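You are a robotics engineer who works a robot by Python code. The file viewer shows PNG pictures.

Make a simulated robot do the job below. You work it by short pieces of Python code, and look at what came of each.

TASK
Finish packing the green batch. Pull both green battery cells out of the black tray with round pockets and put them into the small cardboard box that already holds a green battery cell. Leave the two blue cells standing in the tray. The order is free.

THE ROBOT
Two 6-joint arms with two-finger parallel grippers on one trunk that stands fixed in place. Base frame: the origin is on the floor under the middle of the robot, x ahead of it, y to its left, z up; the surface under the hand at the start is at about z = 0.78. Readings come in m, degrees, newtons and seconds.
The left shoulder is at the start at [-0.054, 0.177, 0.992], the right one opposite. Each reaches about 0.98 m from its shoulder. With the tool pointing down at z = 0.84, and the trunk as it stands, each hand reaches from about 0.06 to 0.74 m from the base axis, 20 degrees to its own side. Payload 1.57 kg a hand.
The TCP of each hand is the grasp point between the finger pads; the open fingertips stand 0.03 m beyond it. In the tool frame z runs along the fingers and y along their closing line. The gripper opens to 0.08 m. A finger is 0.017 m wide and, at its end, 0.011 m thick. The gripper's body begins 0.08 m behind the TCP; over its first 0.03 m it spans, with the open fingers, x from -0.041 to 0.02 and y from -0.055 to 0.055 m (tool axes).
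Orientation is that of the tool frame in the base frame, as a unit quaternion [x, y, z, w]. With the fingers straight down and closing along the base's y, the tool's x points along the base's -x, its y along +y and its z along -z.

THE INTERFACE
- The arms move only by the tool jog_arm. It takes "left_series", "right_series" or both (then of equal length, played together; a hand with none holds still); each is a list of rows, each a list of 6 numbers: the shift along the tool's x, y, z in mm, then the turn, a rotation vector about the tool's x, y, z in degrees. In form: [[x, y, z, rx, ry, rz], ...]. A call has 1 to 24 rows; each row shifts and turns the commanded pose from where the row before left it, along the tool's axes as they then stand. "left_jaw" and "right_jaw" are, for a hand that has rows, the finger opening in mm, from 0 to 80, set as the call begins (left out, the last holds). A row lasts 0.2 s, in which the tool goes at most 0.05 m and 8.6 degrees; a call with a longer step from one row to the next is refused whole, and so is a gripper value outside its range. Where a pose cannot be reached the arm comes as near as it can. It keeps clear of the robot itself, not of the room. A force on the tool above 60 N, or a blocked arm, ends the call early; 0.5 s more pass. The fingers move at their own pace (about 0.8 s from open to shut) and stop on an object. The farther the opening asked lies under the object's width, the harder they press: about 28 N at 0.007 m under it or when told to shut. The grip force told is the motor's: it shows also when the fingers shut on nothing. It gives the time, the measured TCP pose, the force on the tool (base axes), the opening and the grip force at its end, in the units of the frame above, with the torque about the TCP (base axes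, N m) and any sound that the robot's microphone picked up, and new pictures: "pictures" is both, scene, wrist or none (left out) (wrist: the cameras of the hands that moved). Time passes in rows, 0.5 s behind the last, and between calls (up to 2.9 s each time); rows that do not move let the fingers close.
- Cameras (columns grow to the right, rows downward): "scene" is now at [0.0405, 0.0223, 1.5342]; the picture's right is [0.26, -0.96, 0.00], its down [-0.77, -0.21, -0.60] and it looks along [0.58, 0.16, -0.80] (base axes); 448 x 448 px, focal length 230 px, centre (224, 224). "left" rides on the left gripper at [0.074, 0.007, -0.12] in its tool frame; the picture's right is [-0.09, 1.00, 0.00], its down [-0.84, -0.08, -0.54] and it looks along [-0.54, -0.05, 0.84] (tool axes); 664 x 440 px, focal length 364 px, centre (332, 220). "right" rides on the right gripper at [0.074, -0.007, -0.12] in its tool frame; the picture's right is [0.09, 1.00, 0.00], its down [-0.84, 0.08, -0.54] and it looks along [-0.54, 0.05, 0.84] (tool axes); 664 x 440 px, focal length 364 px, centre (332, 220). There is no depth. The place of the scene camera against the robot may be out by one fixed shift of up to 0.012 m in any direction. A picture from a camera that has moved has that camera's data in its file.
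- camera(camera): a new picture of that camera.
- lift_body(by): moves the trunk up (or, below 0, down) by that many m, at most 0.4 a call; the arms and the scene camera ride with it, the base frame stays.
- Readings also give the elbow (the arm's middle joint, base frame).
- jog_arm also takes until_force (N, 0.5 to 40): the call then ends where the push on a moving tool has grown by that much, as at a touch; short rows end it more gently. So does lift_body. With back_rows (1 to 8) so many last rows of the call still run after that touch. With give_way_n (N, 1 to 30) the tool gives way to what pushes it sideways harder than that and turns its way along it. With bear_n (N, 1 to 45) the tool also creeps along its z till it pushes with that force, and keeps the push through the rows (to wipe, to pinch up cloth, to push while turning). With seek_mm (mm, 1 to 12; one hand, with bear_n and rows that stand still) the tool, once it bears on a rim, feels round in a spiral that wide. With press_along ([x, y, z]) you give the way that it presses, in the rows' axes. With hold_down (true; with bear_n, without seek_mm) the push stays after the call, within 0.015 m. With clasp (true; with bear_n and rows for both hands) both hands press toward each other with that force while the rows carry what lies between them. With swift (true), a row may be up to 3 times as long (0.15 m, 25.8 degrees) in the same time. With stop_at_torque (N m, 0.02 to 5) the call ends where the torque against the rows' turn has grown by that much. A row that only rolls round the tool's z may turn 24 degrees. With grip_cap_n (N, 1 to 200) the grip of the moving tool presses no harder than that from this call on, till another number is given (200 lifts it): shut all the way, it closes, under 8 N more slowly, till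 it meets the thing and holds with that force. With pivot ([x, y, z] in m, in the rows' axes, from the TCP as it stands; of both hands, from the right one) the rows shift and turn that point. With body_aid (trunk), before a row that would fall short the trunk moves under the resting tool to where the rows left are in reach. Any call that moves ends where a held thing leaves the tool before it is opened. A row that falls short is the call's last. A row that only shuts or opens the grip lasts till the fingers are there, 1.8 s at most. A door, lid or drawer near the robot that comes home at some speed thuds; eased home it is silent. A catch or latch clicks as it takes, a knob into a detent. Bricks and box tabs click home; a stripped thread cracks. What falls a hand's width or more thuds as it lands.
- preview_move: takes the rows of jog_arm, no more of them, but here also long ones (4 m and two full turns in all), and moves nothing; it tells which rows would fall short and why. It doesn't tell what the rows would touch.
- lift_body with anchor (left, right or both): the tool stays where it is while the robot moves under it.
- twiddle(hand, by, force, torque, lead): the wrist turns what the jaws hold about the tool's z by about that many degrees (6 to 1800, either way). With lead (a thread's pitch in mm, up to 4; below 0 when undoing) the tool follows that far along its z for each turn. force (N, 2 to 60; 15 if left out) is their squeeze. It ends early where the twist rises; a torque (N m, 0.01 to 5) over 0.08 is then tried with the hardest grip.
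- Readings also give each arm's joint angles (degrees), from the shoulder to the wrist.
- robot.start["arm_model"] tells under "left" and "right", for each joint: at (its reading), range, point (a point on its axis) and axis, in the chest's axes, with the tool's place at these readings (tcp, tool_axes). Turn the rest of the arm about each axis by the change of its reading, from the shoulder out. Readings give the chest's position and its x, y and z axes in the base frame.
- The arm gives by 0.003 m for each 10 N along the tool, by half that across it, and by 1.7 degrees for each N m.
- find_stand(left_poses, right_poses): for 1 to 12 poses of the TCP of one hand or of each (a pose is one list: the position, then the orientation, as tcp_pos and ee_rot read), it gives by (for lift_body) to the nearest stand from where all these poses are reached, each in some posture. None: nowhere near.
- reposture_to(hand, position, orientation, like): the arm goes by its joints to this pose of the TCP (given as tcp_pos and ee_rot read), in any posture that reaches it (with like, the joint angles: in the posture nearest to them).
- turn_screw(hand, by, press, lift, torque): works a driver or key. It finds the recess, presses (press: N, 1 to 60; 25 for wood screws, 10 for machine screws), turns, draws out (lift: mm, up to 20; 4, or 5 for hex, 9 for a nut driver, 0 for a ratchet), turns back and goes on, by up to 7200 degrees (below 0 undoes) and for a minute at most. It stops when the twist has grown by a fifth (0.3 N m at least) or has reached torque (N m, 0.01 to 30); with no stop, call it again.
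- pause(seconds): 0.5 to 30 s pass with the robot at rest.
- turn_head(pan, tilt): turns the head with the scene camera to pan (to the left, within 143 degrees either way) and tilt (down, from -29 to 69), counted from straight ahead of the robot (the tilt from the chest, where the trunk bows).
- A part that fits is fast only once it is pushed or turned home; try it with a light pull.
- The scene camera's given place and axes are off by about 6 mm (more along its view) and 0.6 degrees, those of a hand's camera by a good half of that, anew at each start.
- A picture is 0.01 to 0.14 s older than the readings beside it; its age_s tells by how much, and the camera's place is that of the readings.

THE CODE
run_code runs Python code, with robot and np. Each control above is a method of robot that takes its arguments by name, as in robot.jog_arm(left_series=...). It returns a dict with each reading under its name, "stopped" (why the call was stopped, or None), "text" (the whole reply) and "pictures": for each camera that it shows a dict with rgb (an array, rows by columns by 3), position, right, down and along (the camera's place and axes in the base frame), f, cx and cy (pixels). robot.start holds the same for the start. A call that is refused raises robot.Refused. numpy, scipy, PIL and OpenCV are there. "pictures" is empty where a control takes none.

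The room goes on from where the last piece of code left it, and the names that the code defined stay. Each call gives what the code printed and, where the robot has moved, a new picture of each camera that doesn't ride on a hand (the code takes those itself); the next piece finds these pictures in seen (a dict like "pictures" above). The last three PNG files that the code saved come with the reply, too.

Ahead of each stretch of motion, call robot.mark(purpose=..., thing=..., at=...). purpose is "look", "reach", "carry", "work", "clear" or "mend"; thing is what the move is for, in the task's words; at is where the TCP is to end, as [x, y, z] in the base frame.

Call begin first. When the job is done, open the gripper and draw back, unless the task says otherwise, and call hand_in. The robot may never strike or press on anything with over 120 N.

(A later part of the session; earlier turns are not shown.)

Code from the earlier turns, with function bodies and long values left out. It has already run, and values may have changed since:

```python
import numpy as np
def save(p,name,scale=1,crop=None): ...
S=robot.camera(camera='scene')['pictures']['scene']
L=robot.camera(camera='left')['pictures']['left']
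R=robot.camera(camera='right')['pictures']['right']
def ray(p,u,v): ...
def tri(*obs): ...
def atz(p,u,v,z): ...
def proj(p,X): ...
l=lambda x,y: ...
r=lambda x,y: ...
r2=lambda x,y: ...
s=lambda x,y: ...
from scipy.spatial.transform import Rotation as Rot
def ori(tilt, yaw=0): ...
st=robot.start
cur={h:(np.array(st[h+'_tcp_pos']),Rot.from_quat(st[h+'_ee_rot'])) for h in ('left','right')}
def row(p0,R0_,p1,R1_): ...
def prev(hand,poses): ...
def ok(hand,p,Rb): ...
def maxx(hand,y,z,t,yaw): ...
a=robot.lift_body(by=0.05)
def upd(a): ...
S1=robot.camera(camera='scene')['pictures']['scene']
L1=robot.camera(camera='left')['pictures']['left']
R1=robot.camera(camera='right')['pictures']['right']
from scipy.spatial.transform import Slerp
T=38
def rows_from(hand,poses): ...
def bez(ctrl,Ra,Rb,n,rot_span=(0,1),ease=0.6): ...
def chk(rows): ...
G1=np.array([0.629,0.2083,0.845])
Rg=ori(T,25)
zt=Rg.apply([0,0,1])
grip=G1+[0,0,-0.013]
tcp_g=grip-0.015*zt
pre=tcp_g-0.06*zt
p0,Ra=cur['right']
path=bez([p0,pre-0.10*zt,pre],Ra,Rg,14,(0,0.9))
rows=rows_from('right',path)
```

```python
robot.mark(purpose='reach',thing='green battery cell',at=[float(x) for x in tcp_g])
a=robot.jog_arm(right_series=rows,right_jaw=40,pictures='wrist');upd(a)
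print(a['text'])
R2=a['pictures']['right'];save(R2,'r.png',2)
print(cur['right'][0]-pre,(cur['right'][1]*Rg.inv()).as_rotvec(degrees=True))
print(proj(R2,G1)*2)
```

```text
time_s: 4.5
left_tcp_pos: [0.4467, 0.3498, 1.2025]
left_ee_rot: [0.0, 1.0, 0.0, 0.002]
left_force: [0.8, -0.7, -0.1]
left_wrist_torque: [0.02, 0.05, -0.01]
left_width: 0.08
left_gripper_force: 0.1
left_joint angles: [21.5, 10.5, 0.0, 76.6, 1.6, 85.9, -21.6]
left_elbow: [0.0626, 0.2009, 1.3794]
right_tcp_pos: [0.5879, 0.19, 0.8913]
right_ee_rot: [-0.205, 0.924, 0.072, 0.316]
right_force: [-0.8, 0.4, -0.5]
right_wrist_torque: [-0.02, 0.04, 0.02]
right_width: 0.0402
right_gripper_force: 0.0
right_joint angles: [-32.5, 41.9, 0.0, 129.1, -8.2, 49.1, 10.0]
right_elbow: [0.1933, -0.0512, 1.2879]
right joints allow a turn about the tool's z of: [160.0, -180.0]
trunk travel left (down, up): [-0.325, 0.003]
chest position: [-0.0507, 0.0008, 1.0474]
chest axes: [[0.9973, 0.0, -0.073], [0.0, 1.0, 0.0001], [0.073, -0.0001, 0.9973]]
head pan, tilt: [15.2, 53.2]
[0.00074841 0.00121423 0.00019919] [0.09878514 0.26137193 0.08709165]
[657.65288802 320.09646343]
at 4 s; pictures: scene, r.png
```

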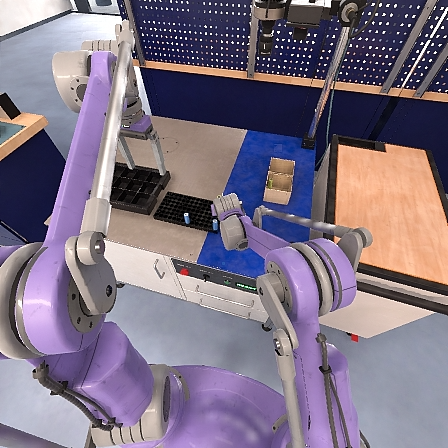

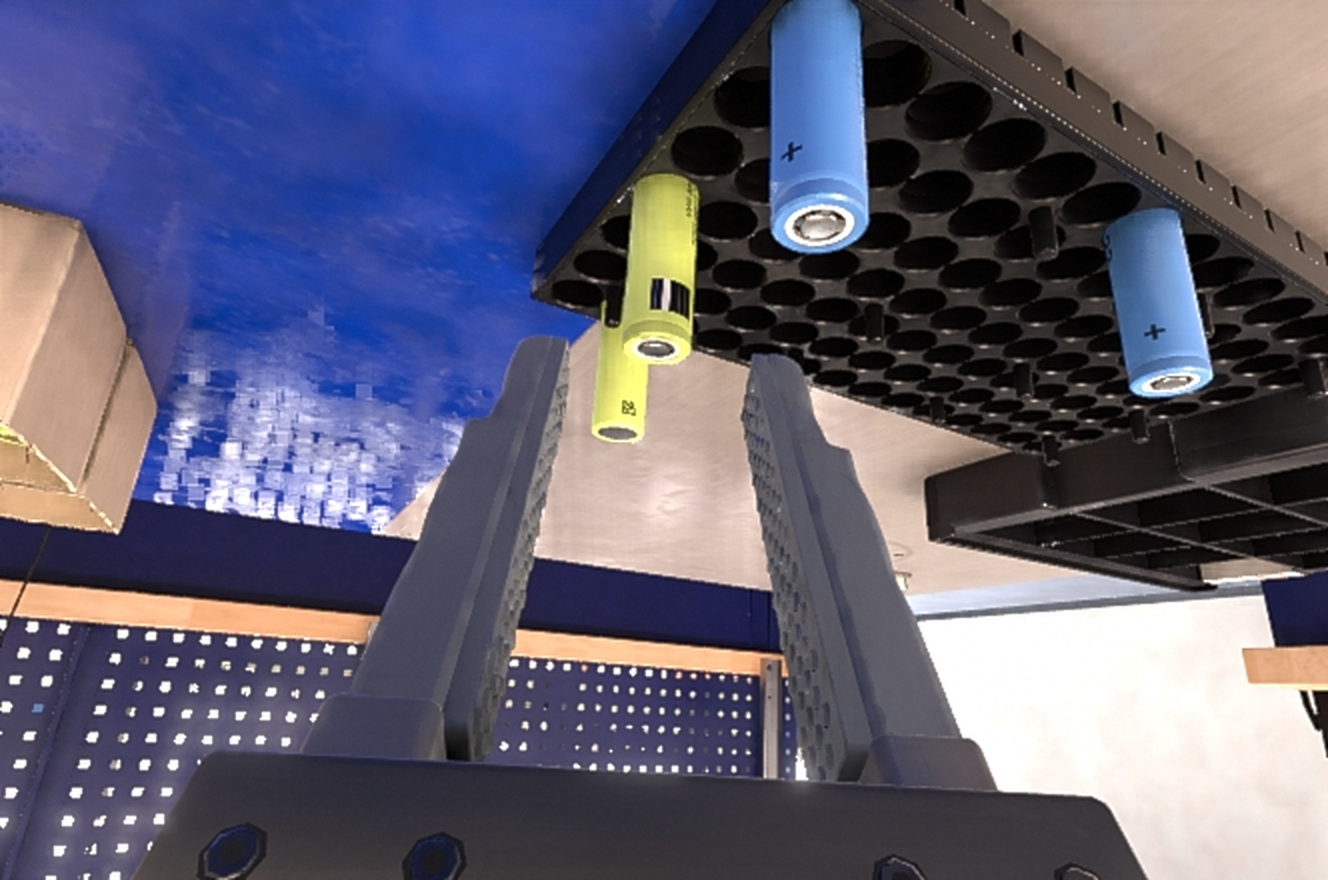

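```python
R2=robot.camera(camera='right')['pictures']['right']
L2=robot.camera(camera='left')['pictures']['left']
save(R2,'r.png',6,(240,70,450,240)); save(R2,'r2.png',6,(0,90,100,280)); save(L2,'l.png',2)
pt,Rt=cur['right']
for sy in (-1,1):
  for sx in (-1,1):
    print(sy,sx,(proj(R2,pt+Rt.apply([sx*0.0085,sy*0.02,0.03]))-[240,70])*6)
```

```text
-1 -1 [284.10845623 712.58721794]
-1 1 [290.36131251 507.76464123]
1 -1 [795.04945782 754.79254734]
1 1 [830.14037856 554.89943198]
at 4 s; pictures: r.png, r2.png, l.png
```

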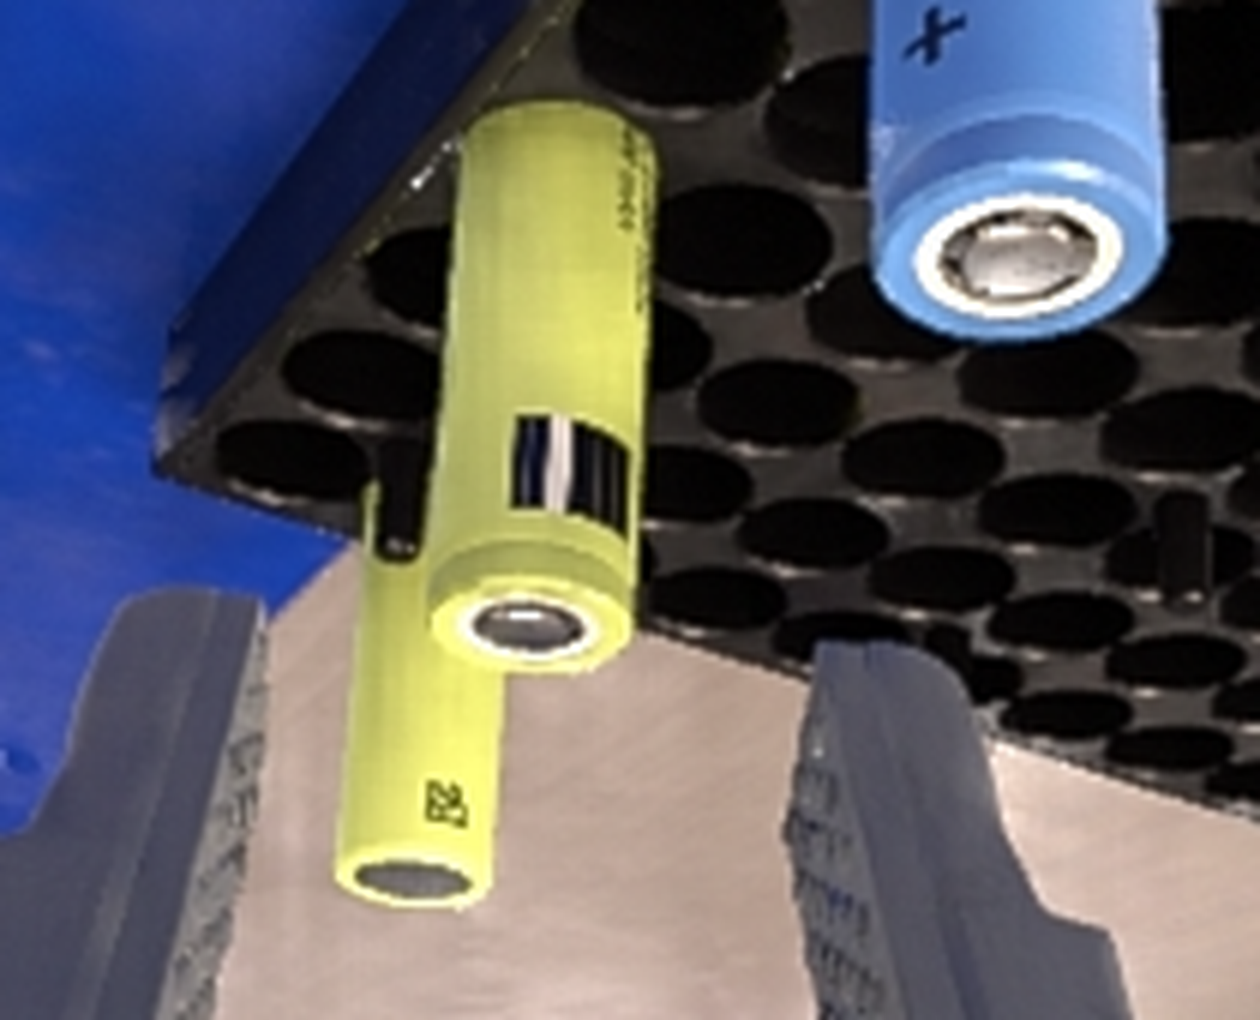

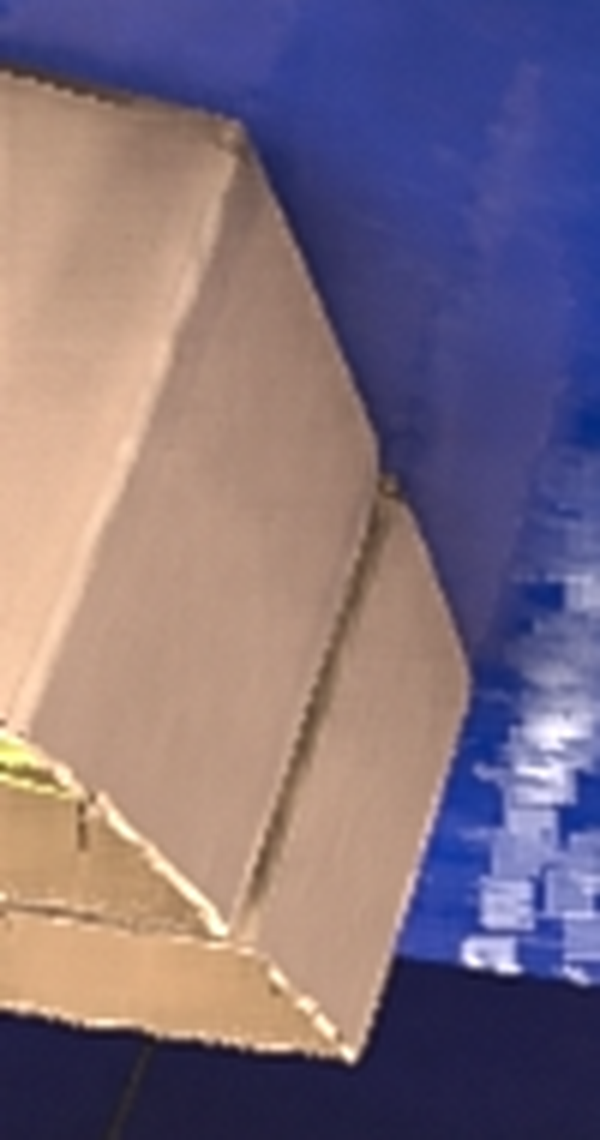

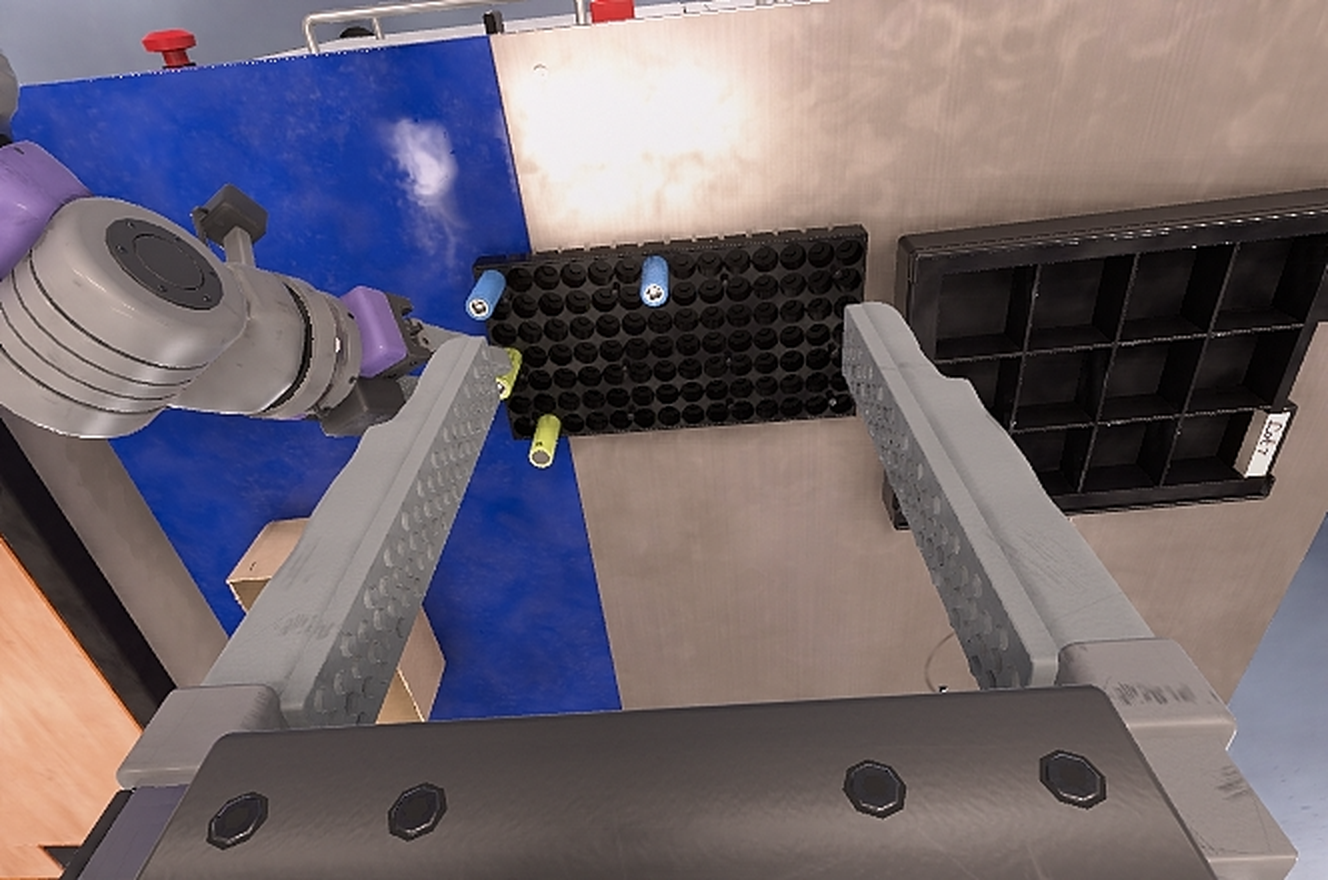

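```python
from scipy.optimize import least_squares
a_=lambda x,y:(R2,240+x/6,70+y/6)
b_=lambda x,y:(R2,x/6,90+y/6)
h=lambda P,x,y:(P,x/2,y/2)
for P,n in ((R,'r'),(R1,'r'),(R2,'r'),(L,'l'),(L1,'l'),(L2,'l'),(S,'s'),(S1,'s')): P['cam']=n
obs=dict(
 G1=[a_(530,624),r(528,692),h(R1,1132,351),s(447,403)],
 G2=[a_(414,878),r(466,1025),h(R1,1119,429),l(445,988),h(L1,540.5,460),s(443,344)],
 B1=[a_(1020,255),r(730,322),h(R1,1176,264),h(L1,479,310),s(422,467)],
 B2=[h(R2,1171,381),l(935,298),h(L1,654,296),s(271,433)],
 TF=[a_(152,468),r(125,918),l(337,900)],
 TFb=[a_(170,332),r(72,865)],
 TN=[r(497,130),l(150,175)],
 TNb=[r(432,92),l(177,130)],
 NL=[b_(12,728),r2(806,352),h(R1,857,518),s(683,300)],
 FL=[b_(228,935),r2(700,728),s(700,219)],
 NR=[r2(218,333),h(R1,719,513),(L,85+105/8,265+385/8),s(822,315)],
 FR=[r2(168,712),s(830,230)],
 NRb=[r2(195,72),(L,85+297/8,265+117/8),s(802,386)],
 NLb=[b_(240,120),s(674,366)],
 B2FL=[b_(353,1060),r2(603,1077),(S,250+273/12,140+105/12)],
 C=[r2(622,592),h(R1,815,577),s(716,256)],
)
fing=[(R2,240+266/6,70+600/6,-0.0201,cur['right']),(R2,240+820/6,70+645/6,0.0201,cur['right'])]
c0=(np.array(st['right_tcp_pos']),Rot.from_quat(st['right_ee_rot']))
fing+=[(R,476/2,330/2,-0.04,c0),(R,840/2,362/2,0.04,c0)]
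def corr(P,e):
    M=np.c_[P['right'],P['down'],P['along']]
    M2=M@Rot.from_rotvec(e[3:]).as_matrix()
    return dict(position=P['position']+M@e[:3],right=M2[:,0],down=M2[:,1],along=M2[:,2],f=P['f'],cx=P['cx'],cy=P['cy'],rgb=P['rgb'])
def BA():
    names=list(obs)
    x0=np.r_[np.zeros(18),0.006,0.028,np.concatenate([tri(*obs[n])[0] for n in names])]
    def res(x):
        E=dict(r=x[:6],l=x[6:12],s=x[12:18]);X=dict(zip(names,x[20:].reshape(-1,3)))
        o=[E['r'][:3]/0.003,E['r'][3:]/0.006,E['l'][:3]/0.003,E['l'][3:]/0.006,E['s'][:3]/0.008,E['s'][3:]/0.01,[(x[18]-0.006)/0.003,(x[19]-0.028)/0.003]]
        for n in names:
            for P,u,v in obs[n]: o.append((proj(corr(P,E[P['cam']]),X[n])-[u,v])/0.8)
        for P,u,v,y,(pt,Rt) in fing: o.append((proj(corr(P,E['r']),pt+Rt.apply([x[18],y,x[19]]))-[u,v])/1.2)
        o.append([(X[k][2]-X['NL'][2])/0.002 for k in ('FL','NR','FR')])
        o.append([(X['C'][2]-X['G1'][2])/0.004,(X['NLb'][2]-X['TFb'][2])/0.002])
        return np.concatenate(o)
    so=least_squares(res,x0,x_scale=0.001)
    sd=np.sqrt(np.diag(np.linalg.inv(so.jac.T@so.jac)))
    x=so.x;print('rms',np.sqrt(np.mean(so.fun**2)).round(2),'max',abs(so.fun).max().round(1))
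    print(x[:18].reshape(3,6).round(4),x[18:20].round(4))
    X=dict(zip(names,x[20:].reshape(-1,3)))
    for i,n in enumerate(names): print(n,X[n].round(4),sd[20+3*i:23+3*i].round(4))
    return dict(r=x[:6],l=x[6:12],s=x[12:18]),X
E,X=BA()
Rc=corr(R2,E['r'])
print('dia G1',(636-428)/6/363.7*((X['G1']-Rc['position'])@Rc['along']),'G2',(493-334)/6/363.7*((X['G2']-Rc['position'])@Rc['along']))
```

```text
rms 0.59 max 1.9
[[ 0.0012 -0.004  -0.0005 -0.0009  0.0056 -0.0008]
 [ 0.0005  0.0004 -0.0017 -0.0046 -0.0021 -0.003 ]
 [-0.0017  0.0055  0.0038 -0.005  -0.0068  0.0025]] [0.008  0.0265]
G1 [0.6253 0.2088 0.8505] [0.0023 0.0013 0.0019]
G2 [0.6894 0.2287 0.8512] [0.0023 0.0013 0.0018]
B1 [0.5605 0.2089 0.8508] [0.002  0.0014 0.0019]
B2 [0.5609 0.3316 0.8508] [0.0016 0.0018 0.0018]
TF [0.7034 0.1958 0.8008] [0.0026 0.0013 0.0021]
TFb [0.7043 0.1959 0.7805] [0.003  0.0015 0.0024]
TN [0.549  0.1962 0.8005] [0.0021 0.0015 0.0025]
TNb [0.5486 0.1964 0.7809] [0.0021 0.0016 0.0026]
NL [0.783  0.0441 0.8623] [0.0023 0.0012 0.002 ]
FL [0.8877 0.0488 0.8627] [0.003  0.0015 0.0022]
NR [ 0.7891 -0.0662  0.8617] [0.0026 0.0013 0.0024]
FR [ 0.8924 -0.0627  0.8626] [0.0037 0.0019 0.0028]
NRb [ 0.7886 -0.0658  0.7813] [0.0031 0.0016 0.0033]
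NLb [0.7834 0.0436 0.7805] [0.0049 0.0018 0.0029]
B2FL [1.0028 0.0526 0.8632] [0.0037 0.0018 0.0025]
C [0.8615 0.0288 0.8499] [0.0046 0.0022 0.004 ]
dia G1 0.018481482190069082 G2 0.018629785908792024
at 4 s; pictures: none, as the robot has not moved
```

```python
T=40;D=0.014
Rg=ori(T,25);zt=Rg.apply([0,0,1])
tcp_g=X['G1']+[0,0,-0.0135]-D*zt
p0,Ra=cur['right']
path=bez([p0,tcp_g],Ra,Rg,4,(0,0.7))
rows=rows_from('right',path);chk(rows)
robot.mark(purpose='reach',thing='green battery cell',at=[float(x) for x in tcp_g])
a=robot.jog_arm(right_series=rows,pictures='wrist');upd(a)
def show(a,p=None,Rb=None):
    print('stopped',a['stopped'],{k:a[k] for k in a if k.startswith('right') or 'sound' in k or k=='time_s'})
    extra=[k for k in a if k not in st and not k.startswith('right')]
    if extra: print({k:a[k] for k in extra})
    if p is not None: print('err mm',((cur['right'][0]-p)*1000).round(1),(cur['right'][1]*Rb.inv()).as_rotvec(degrees=True).round(2))
show(a,tcp_g,Rg)
R3=robot.camera(camera='right')['pictures']['right'];R3['cam']='r'
save(R3,'r.png',2);save(R3,'r2.png',6,(240,70,450,270))
print((proj(corr(R3,E['r']),X['G1'])-[240,70])*6)
```

```text
n 4 max step 16.7 1.0
stopped None {'time_s': 5.6, 'right_tcp_pos': [0.6183, 0.2064, 0.8488], 'right_ee_rot': [-0.205, 0.917, 0.073, 0.333], 'right_force': [0.2, 0.2, 0.0], 'right_wrist_torque': [0.0, 0.01, 0.02], 'right_width': 0.0402, 'right_gripper_force': 0.1, 'right_joint angles': [-32.2, 50.8, 0.0, 131.0, -8.8, 47.0, 9.9], 'right_elbow': [0.2178, -0.0347, 1.2445], "right joints allow a turn about the tool's z of": [160.0, -180.0]}
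err mm [1.2 1.4 1.1] [-0.19  0.04  0.15]
[521.57443098 992.01859073]
at 6 s; pictures: scene, r.png, r2.png
```

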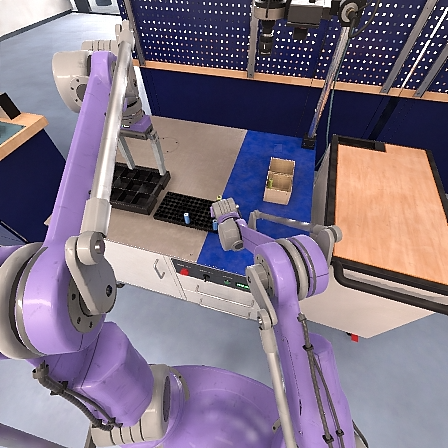

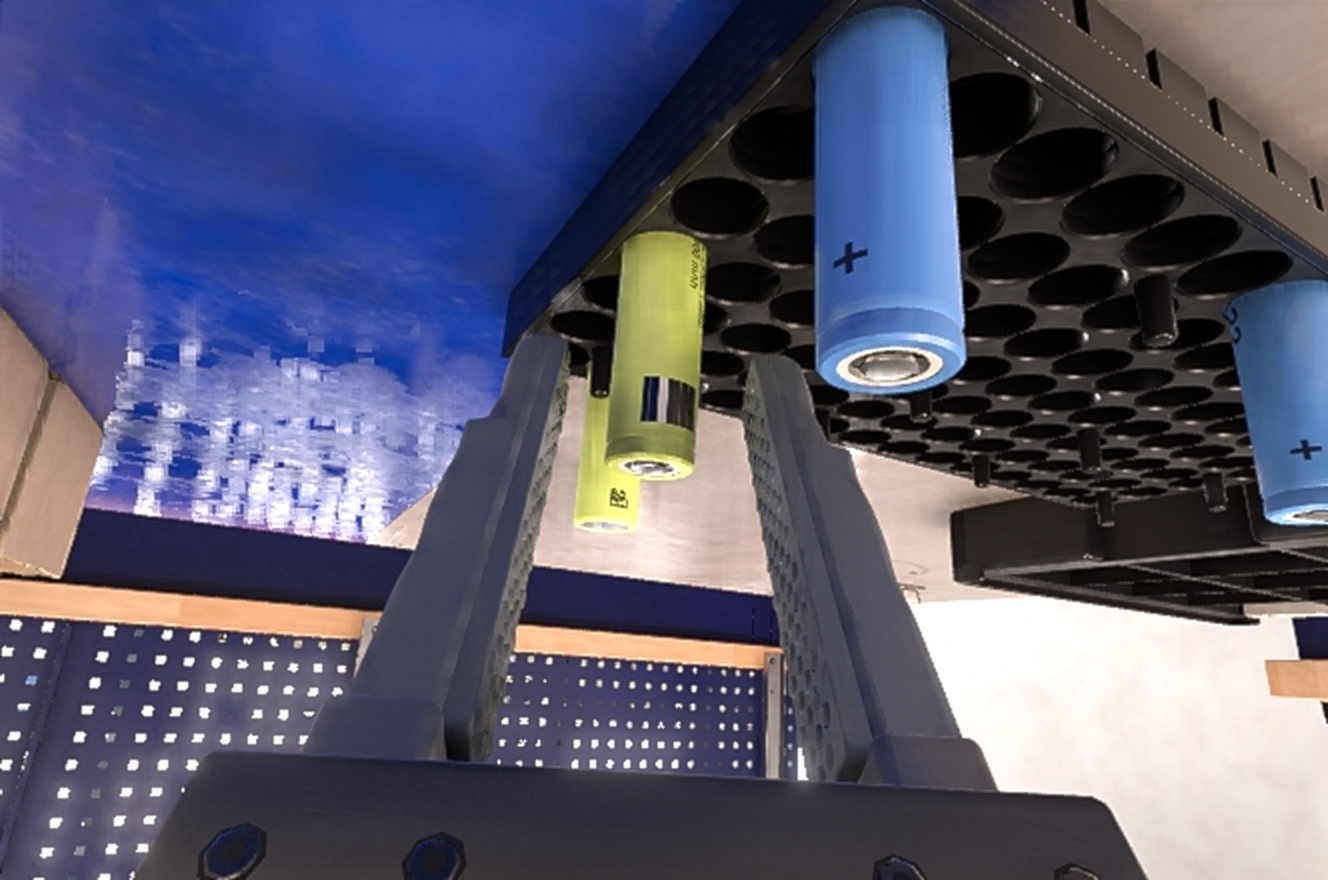

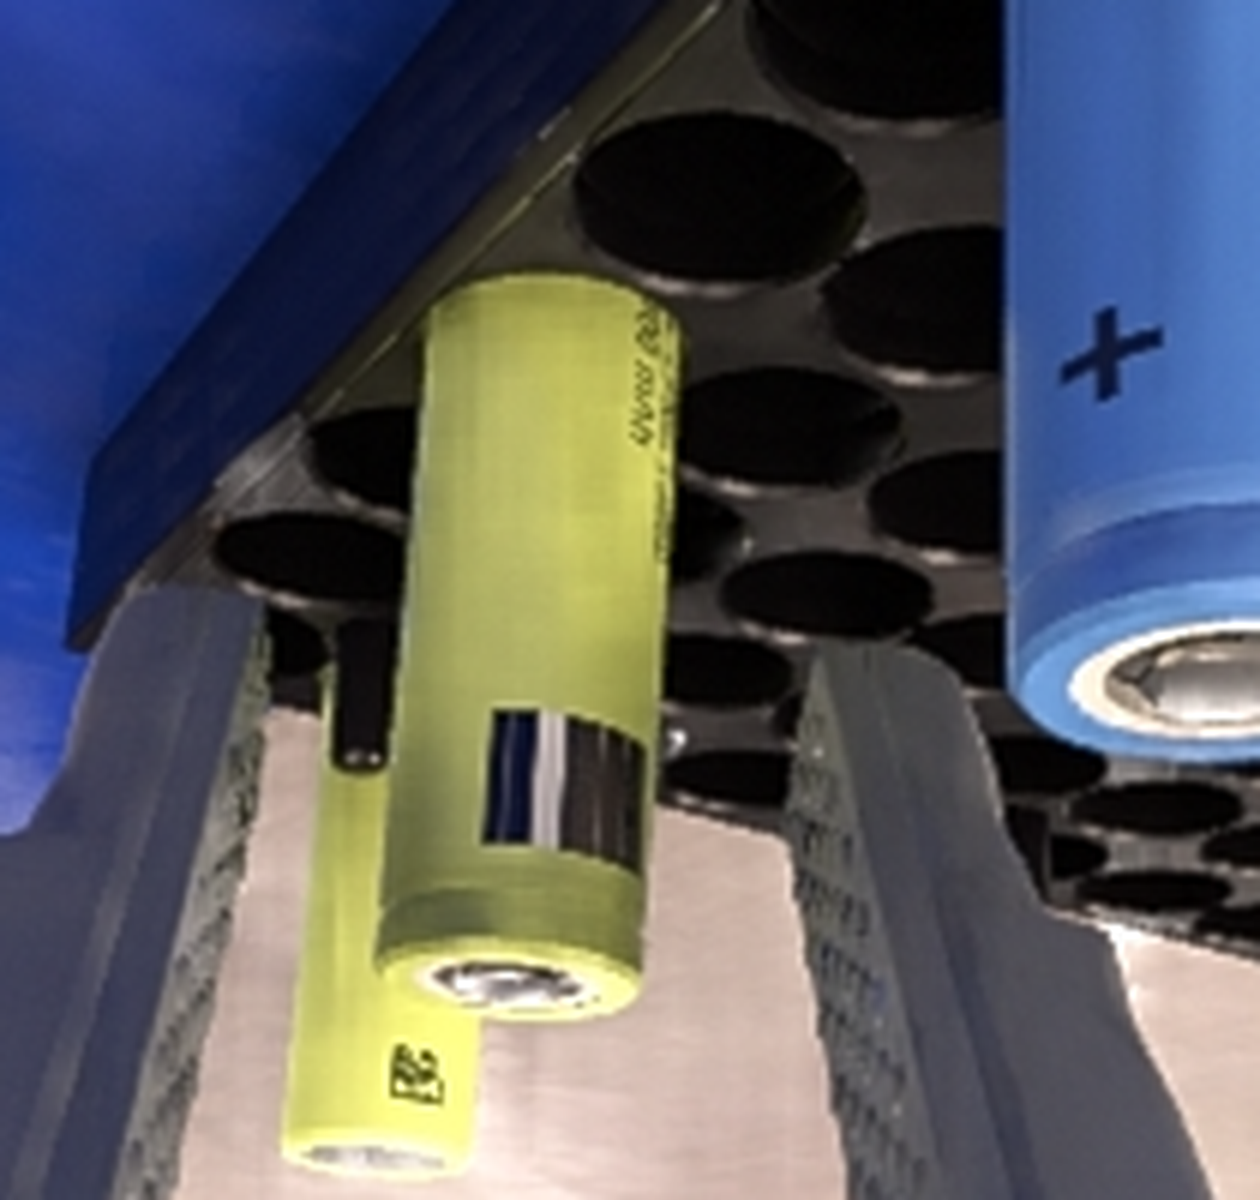

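```python
Z=[0.0]*6
robot.mark(purpose='reach',thing='green battery cell',at=[float(x) for x in cur['right'][0]])
a=robot.jog_arm(right_series=[Z],right_jaw=0,pictures='wrist');upd(a);show(a,tcp_g,Rg)
R4=a['pictures']['right'];save(R4,'r.png',2)
pg,Rgm=cur['right']
if 0.013<a['right_width']<0.021:
    tgt=pg+[0,0,0.010]
    robot.mark(purpose='work',thing='green battery cell',at=[float(x) for x in pg+[0,0,0.03]])
    rows=rows_from('right',[(pg+[0,0,0.004],Rgm),(tgt,Rgm)])
    a=robot.jog_arm(right_series=rows,pictures='wrist');upd(a);show(a,tgt,Rgm)
    R5=a['pictures']['right'];save(R5,'r2.png',2)
```

```text
stopped None {'time_s': 6.4, 'right_tcp_pos': [0.6181, 0.2061, 0.849], 'right_ee_rot': [-0.205, 0.917, 0.073, 0.333], 'right_force': [-0.1, -0.6, 0.2], 'right_mean force': [0.19, 0.15, -0.15], 'right_wrist_torque': [0.02, -0.01, 0.0], 'right_width': 0.0167, 'right_gripper_force': 27.9, 'right_joint angles': [-32.2, 50.8, 0.0, 131.0, -8.9, 47.0, 9.9], 'right_elbow': [0.2178, -0.0347, 1.2445], "right joints allow a turn about the tool's z of": [160.0, -180.0]}
{'left_mean force': [-0.04, -0.19, -0.16]}
err mm [1.  1.1 1.3] [-0.19  0.04  0.15]
stopped None {'time_s': 7.2, 'right_tcp_pos': [0.6181, 0.205, 0.859], 'right_ee_rot': [-0.204, 0.918, 0.072, 0.333], 'right_force': [-1.6, -0.4, -0.1], 'right_wrist_torque': [0.01, 0.0, 0.02], 'right_width': 0.0167, 'right_gripper_force': 28.0, 'right_joint angles': [-32.2, 49.6, 0.0, 129.9, -8.9, 47.1, 10.0], 'right_elbow': [0.2165, -0.0381, 1.2527], "right joints allow a turn about the tool's z of": [160.0, -180.0]}
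err mm [ 0.  -1.1  0. ] [-0.08  0.02 -0.17]
at 7 s; pictures: scene, r.png, r2.png
```

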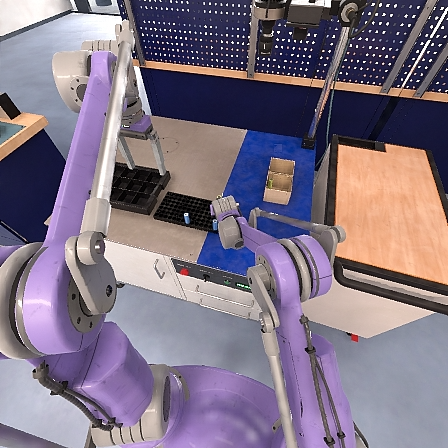

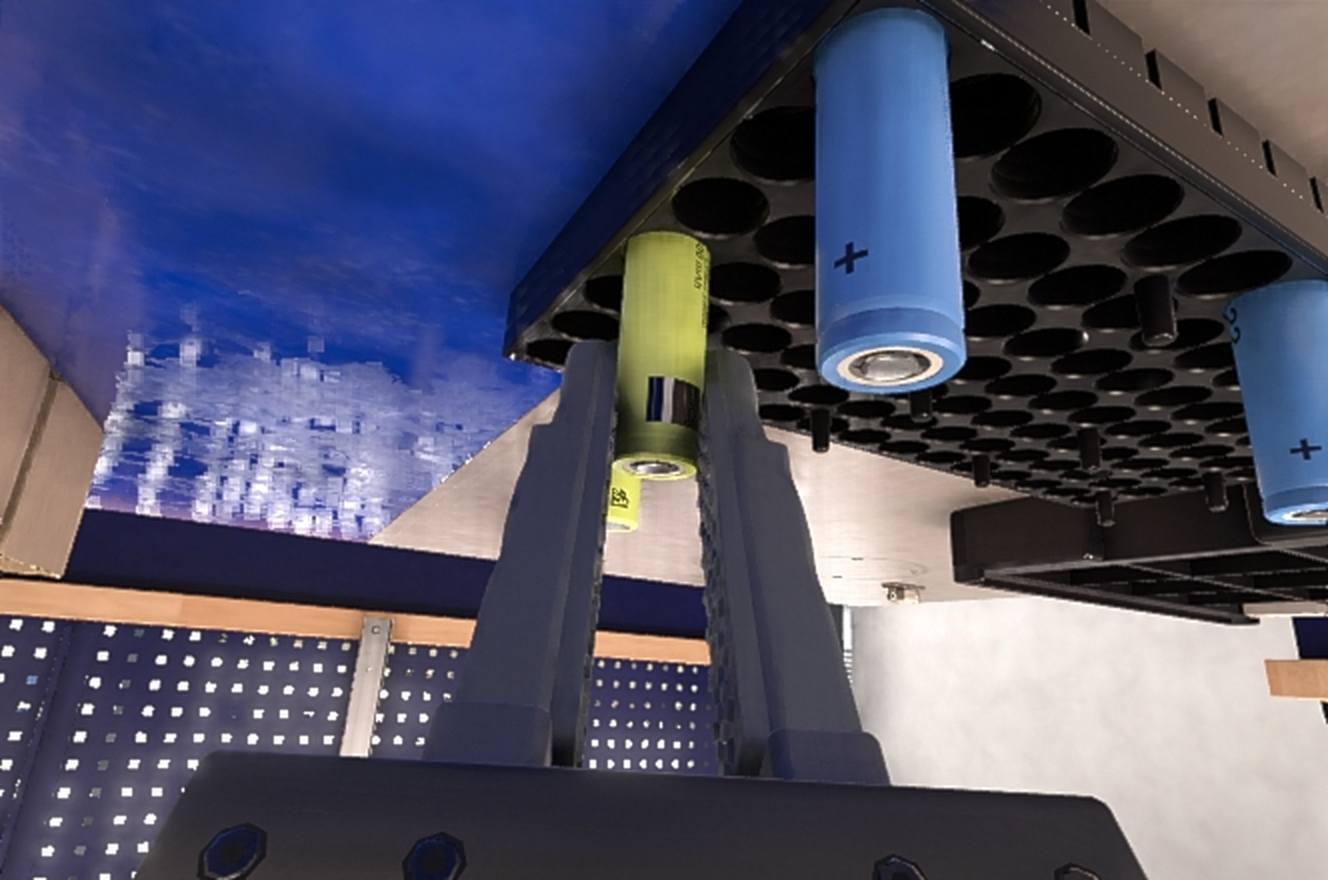

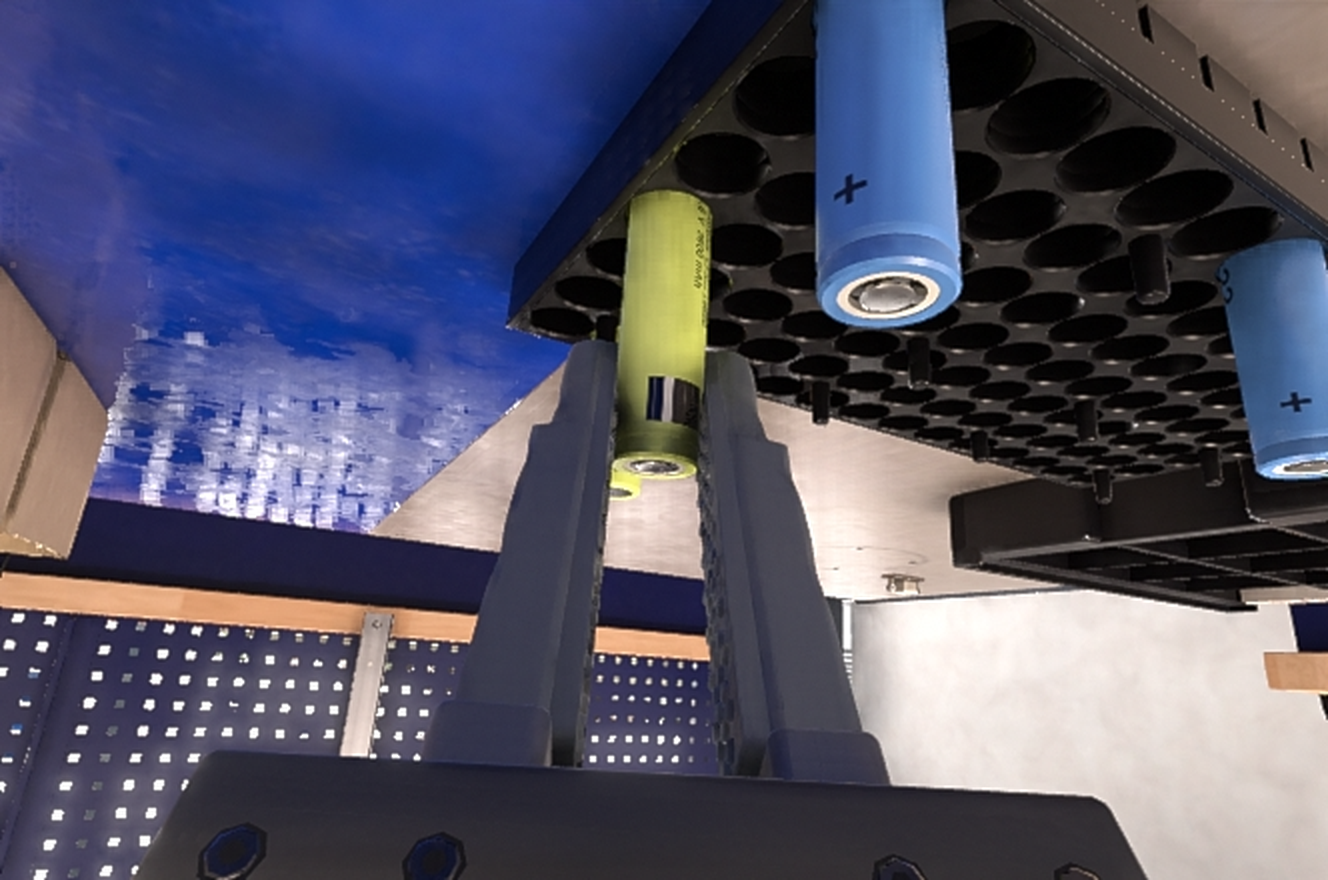

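```python
top_t=Rgm.inv().apply(X['G1']-pg);top_t[1]=0
ax_t=Rgm.inv().apply([0,0,1]);print(top_t,ax_t)
Rb=Rot.from_euler('z',-22,degrees=True)*Rg
spot1=np.array([0.864,-0.021])
off=Rb.apply(top_t)
over=np.r_[spot1-off[:2],0.925]
p0,Ra=cur['right']
p1=p0+[0,0,0.010];p2=p0+[0,0,0.03]
path=[(p1,Ra),(p2,Ra)]+bez([p2,p2+[0,0,0.08],over+[-0.03,0.02,0.06],over],Ra,Rb,11,(0,0.85),ease=0.45)
for p,_ in path: print(p.round(3))
rows=rows_from('right',path);chk(rows)
pv=robot.preview_move(right_series=rows_from('right',path+[(np.r_[over[:2],0.84],Rb)]))['text'];print(pv)
if pv.startswith('every'):
    robot.mark(purpose='carry',thing='green battery cell',at=[float(over[0]),float(over[1]),0.846])
    a=robot.jog_arm(right_series=rows);upd(a);show(a,over,Rb)
    R6=robot.camera(camera='right')['pictures']['right'];R6['cam']='r';save(R6,'r.png',2)
    for k in ('NL','NR','FL','FR','C','NLb','NRb'): print(k,(proj(corr(R6,E['r']),X[k])*2).round())
```

```text
[-0.00683498  0.          0.00378133] [-0.64120857 -0.0026503  -0.76736207]
[0.618 0.205 0.869]
[0.618 0.205 0.889]
[0.623 0.2   0.91 ]
[0.639 0.185 0.928]
[0.661 0.163 0.942]
[0.686 0.138 0.952]
[0.715 0.11  0.958]
[0.744 0.082 0.961]
[0.772 0.055 0.961]
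[0.8   0.029 0.957]
[0.824 0.006 0.951]
[ 0.844 -0.011  0.94 ]
[ 0.856 -0.021  0.925]
n 13 max step 40.6 2.9
every row is in reach
stopped None {'time_s': 10.3, 'right_tcp_pos': [0.8565, -0.0222, 0.9247], 'right_ee_rot': [-0.025, 0.937, 0.013, 0.347], 'right_force': [-0.2, -0.8, -1.0], 'right_wrist_torque': [0.01, -0.02, 0.0], 'right_width': 0.0167, 'right_gripper_force': 27.8, 'right_joint angles': [-11.3, 72.2, 0.0, 91.0, -7.6, 45.8, 11.2], 'right_elbow': [0.3066, -0.1124, 1.126], "right joints allow a turn about the tool's z of": [160.0, -180.0]}
err mm [ 0.2 -0.8 -0.3] [ 0.44 -0.63  0.2 ]
NL [1220.  -99.]
NR [ 379. -202.]
FL [905. 284.]
FR [489. 246.]
C [871. 174.]
NLb [1133. -464.]
NRb [ 465. -568.]
at 10 s; pictures: scene, r.png
```

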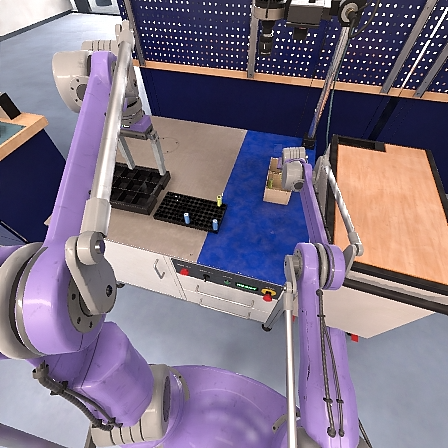

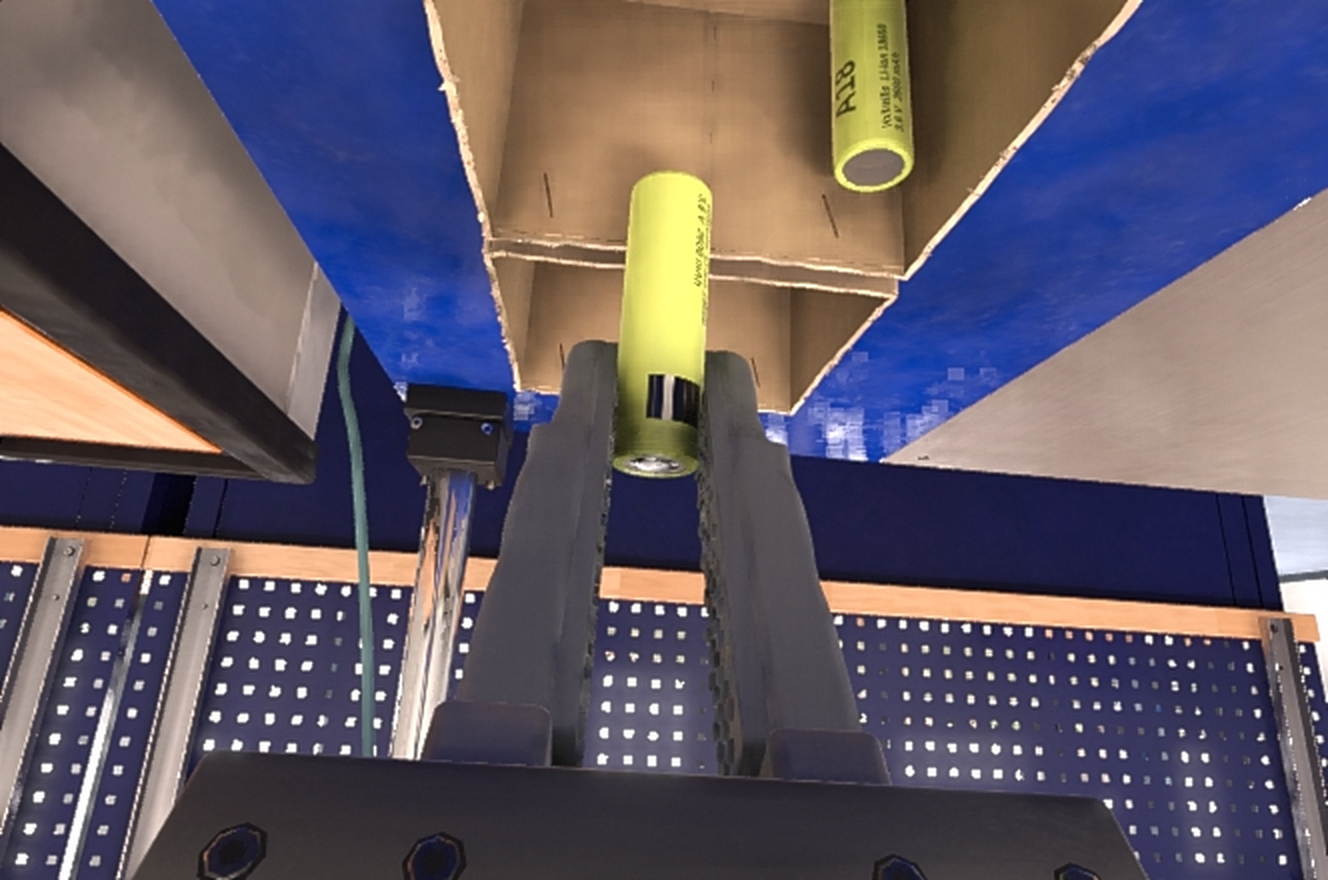

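```python
obs['FL'].append(h(R6,904,279));obs['FR'].append(h(R6,487,240));obs['C'].append(h(R6,873.5,166));obs['B2FL'].append(h(R6,793,413))
obs['G1'].append((R3,240+509/6,70+980/6));obs['G2'].append((R3,240+378/6,70+1155/6));obs['B1'].append(h(R3,892,365));obs['TF'].append((R3,240+66/6,70+645/6))
E,X=BA()
top_t=Rgm.inv().apply(X['G1']-pg);print(top_t);top_t[1]=0
p0,Ra=cur['right'];print('cell top',p0+Ra.apply(top_t),'axis',Ra.apply(ax_t),'tip',p0+Ra.apply([-0.0085,0,0.03]))
Rc=corr(R6,E['r'])
print('held top px',proj(Rc,p0+Ra.apply(top_t))*2,'bottom near edge',proj(Rc,p0+Ra.apply(top_t-0.065*ax_t)+[-0.0092,0,0])*2)
o,d=ray(Rc,712,10);print('floor edge',o+d*(0.888-o[0])/d[0])
```

```text
rms 0.65 max 2.0
[[ 0.0011 -0.0018 -0.0008  0.0026  0.0055  0.0012]
 [ 0.0011  0.0009 -0.0017 -0.0063 -0.0023 -0.0004]
 [-0.0018  0.0042  0.0036 -0.0054 -0.0071  0.005 ]] [0.0068 0.0254]
G1 [0.6264 0.2088 0.8514] [0.0018 0.0009 0.0016]
G2 [0.6906 0.2289 0.8517] [0.0018 0.0009 0.0015]
B1 [0.562  0.2101 0.8509] [0.0015 0.001  0.0017]
B2 [0.5614 0.3322 0.8524] [0.0014 0.0015 0.0016]
TF [0.7044 0.1955 0.8015] [0.0021 0.001  0.0017]
TFb [0.705  0.1962 0.7812] [0.0027 0.0014 0.0022]
TN [0.5498 0.1969 0.8011] [0.0017 0.0013 0.0023]
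TNb [0.5494 0.1972 0.7814] [0.0017 0.0013 0.0024]
NL [0.7834 0.044  0.8631] [0.002  0.0008 0.0017]
FL [0.8876 0.0486 0.8632] [0.0022 0.0008 0.0015]
NR [ 0.7894 -0.0664  0.8621] [0.0022 0.001  0.0021]
FR [ 0.8919 -0.0632  0.863 ] [0.0029 0.0006 0.0023]
NRb [ 0.789  -0.0659  0.7814] [0.0027 0.0013 0.003 ]
NLb [0.7836 0.0435 0.7813] [0.0047 0.0015 0.0027]
B2FL [1.0021 0.0525 0.8633] [0.003  0.0009 0.0015]
C [0.8608 0.029  0.8501] [0.0041 0.0017 0.0033]
[-0.00818342 -0.00104591  0.00373466]
cell top [ 0.86512898 -0.02173427  0.92719795] axis [-0.01290092 -0.01040508  0.99986264] tip [ 0.88244571 -0.0206258   0.90747815]
held top px [641.16262977 465.92412145] bottom near edge [664.99021961 172.87078717]
floor edge [0.888      0.24673841 0.73681305]
at 10 s; pictures: none, as the robot has not moved
```

```python
o,d=ray(Rc,712/2,10/2);print('floor edge',o+d*(0.888-o[0])/d[0])
low=np.array([0.8545,-0.0212,0.853])
p0,Ra=cur['right']
rows=rows_from('right',bez([p0,low],Ra,Rb,4));chk(rows)
robot.mark(purpose='carry',thing='green battery cell',at=[0.8545,-0.0212,0.846])
a=robot.jog_arm(right_series=rows);upd(a);show(a,low,Rb)
if a['stopped'] is None and np.linalg.norm(a['right_force'])<3:
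    p0,Ra=cur['right']
    rows=rows_from('right',[(p0+[0,0,-0.0012*i],Ra) for i in range(1,11)])
    a=robot.jog_arm(right_series=rows,until_force=2.5);upd(a);show(a,low,Rb)
R7=robot.camera(camera='right')['pictures']['right'];R7['cam']='r';save(R7,'r.png',2)
```

```text
floor edge [ 0.888      -0.00688465  0.78026059]
n 4 max step 22.0 0.2
stopped None {'time_s': 11.6, 'right_tcp_pos': [0.853, -0.021, 0.8518], 'right_ee_rot': [-0.024, 0.94, 0.006, 0.34], 'right_force': [-0.9, -0.3, -0.3], 'right_wrist_torque': [0.05, 0.02, -0.01], 'right_width': 0.0167, 'right_gripper_force': 27.8, 'right_joint angles': [-11.5, 77.1, 0.0, 98.7, -8.8, 46.7, 12.1], 'right_elbow': [0.3115, -0.1112, 1.0986], "right joints allow a turn about the tool's z of": [160.0, -180.0]}
err mm [-1.5  0.2 -1.2] [-0.3   0.22 -0.18]
stopped stopped in row 7 (right hand): the force on the tool changed by as much as was asked; the commanded pose now lies on the row's line, as far along as the tool got {'time_s': 13.4, 'right_tcp_pos': [0.8527, -0.021, 0.8466], 'right_ee_rot': [-0.024, 0.94, 0.006, 0.339], 'right_force': [-0.7, -0.3, 1.1], 'right_wrist_torque': [0.0, 0.02, -0.01], 'right_width': 0.0167, 'right_gripper_force': 28.3, 'right_joint angles': [-11.5, 78.0, 0.0, 98.5, -8.7, 46.8, 12.1], 'right_elbow': [0.3126, -0.1111, 1.093], "right joints allow a turn about the tool's z of": [160.0, -180.0]}
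{'stopped in row 7 (right hand)': "the force on the tool changed by as much as was asked; the commanded pose now lies on the row's line, as far along as the tool got"}
err mm [-1.8  0.2 -6.4] [-0.3   0.33 -0.18]
at 13 s; pictures: scene, r.png
```

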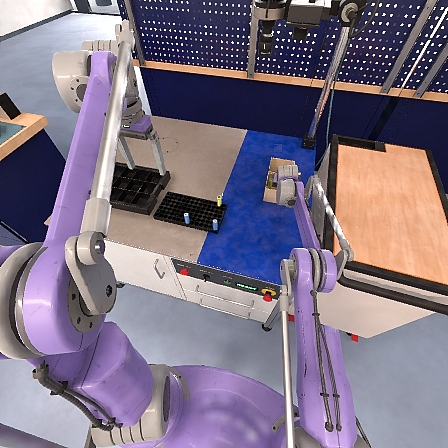

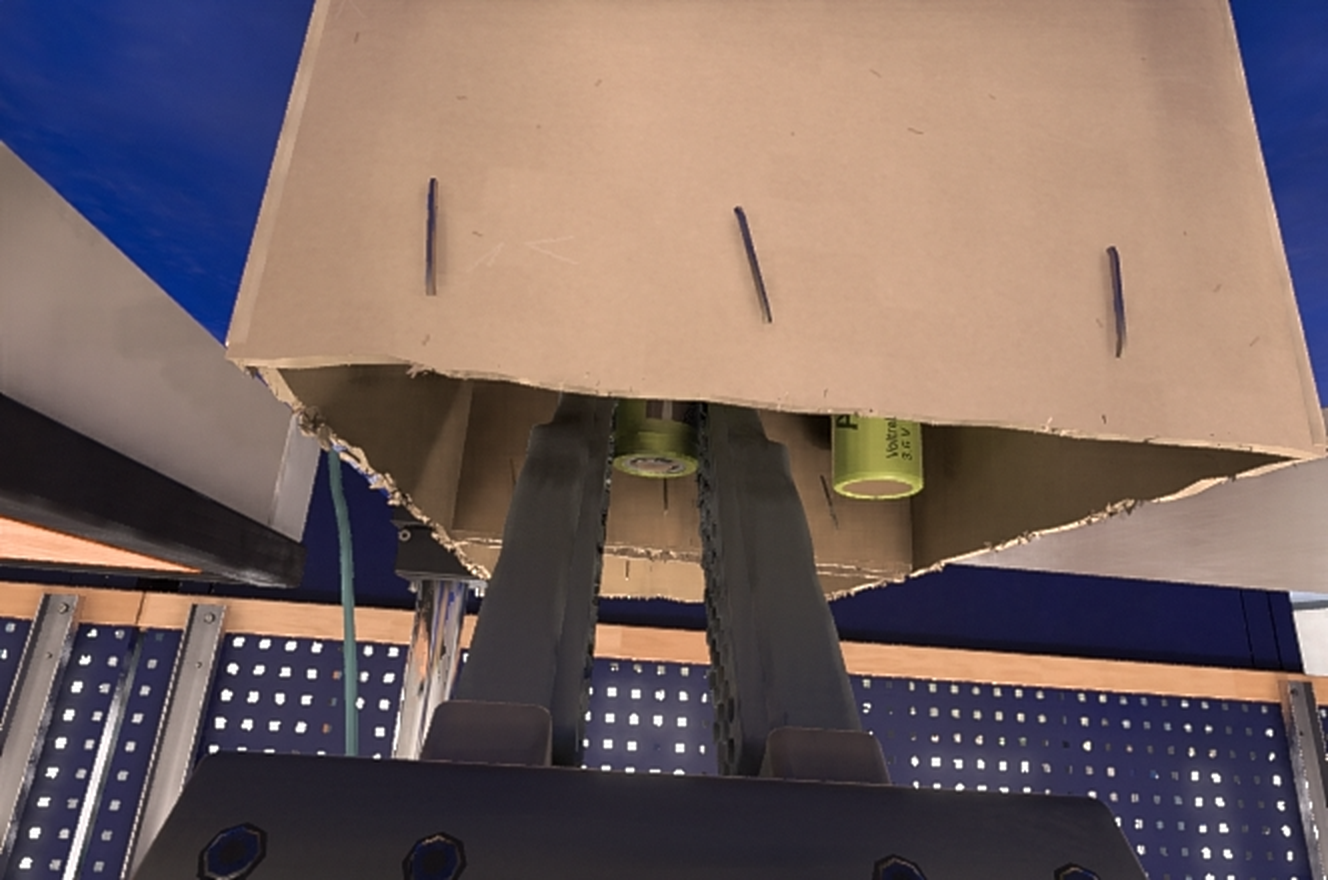

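```python
p0,Ra=cur['right'];place1=p0.copy();cell1=p0+Ra.apply(top_t);print(cell1)
up=p0+[-0.030,-0.0015,0.065]
robot.mark(purpose='clear',thing='green battery cell',at=[float(x) for x in up])
a=robot.jog_arm(right_series=[Z],right_jaw=31,pictures='wrist');upd(a);show(a)
save(a['pictures']['right'],'r2.png',1)
if a['right_width']>0.027:
    p0,Ra=cur['right']
    rows=rows_from('right',bez([p0,up],Ra,Ra,3));chk(rows)
    a=robot.jog_arm(right_series=rows);upd(a);show(a,up,Rb)
R8=robot.camera(camera='right')['pictures']['right'];R8['cam']='r';save(R8,'r.png',2)
```

```text
[ 0.86137262 -0.02056078  0.84894707]
stopped None {'time_s': 14.2, 'right_tcp_pos': [0.8528, -0.021, 0.8466], 'right_ee_rot': [-0.024, 0.94, 0.006, 0.34], 'right_force': [0.5, 0.6, -0.4], 'right_mean force': [0.15, 0.33, 0.03], 'right_wrist_torque': [0.0, -0.02, -0.01], 'right_width': 0.0311, 'right_gripper_force': 0.1, 'right_joint angles': [-11.5, 78.0, 0.0, 98.5, -8.7, 46.8, 12.1], 'right_elbow': [0.3123, -0.1089, 1.0926], "right joints allow a turn about the tool's z of": [160.0, -180.0]}
{'left_mean force': [-0.02, -0.06, -0.36]}
n 3 max step 30.3 0.0
stopped None {'time_s': 15.3, 'right_tcp_pos': [0.8233, -0.0237, 0.9114], 'right_ee_rot': [-0.024, 0.94, 0.006, 0.34], 'right_force': [0.2, -0.1, 0.7], 'right_wrist_torque': [-0.01, 0.02, 0.0], 'right_width': 0.0311, 'right_gripper_force': 0.0, 'right_joint angles': [-11.9, 62.7, 0.0, 102.9, -9.1, 46.8, 12.6], 'right_elbow': [0.2902, -0.1126, 1.1808], "right joints allow a turn about the tool's z of": [160.0, -180.0]}
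err mm [ 0.6 -1.2 -0.2] [-0.3   0.22 -0.18]
at 15 s; pictures: scene, r2.png, r.png
```

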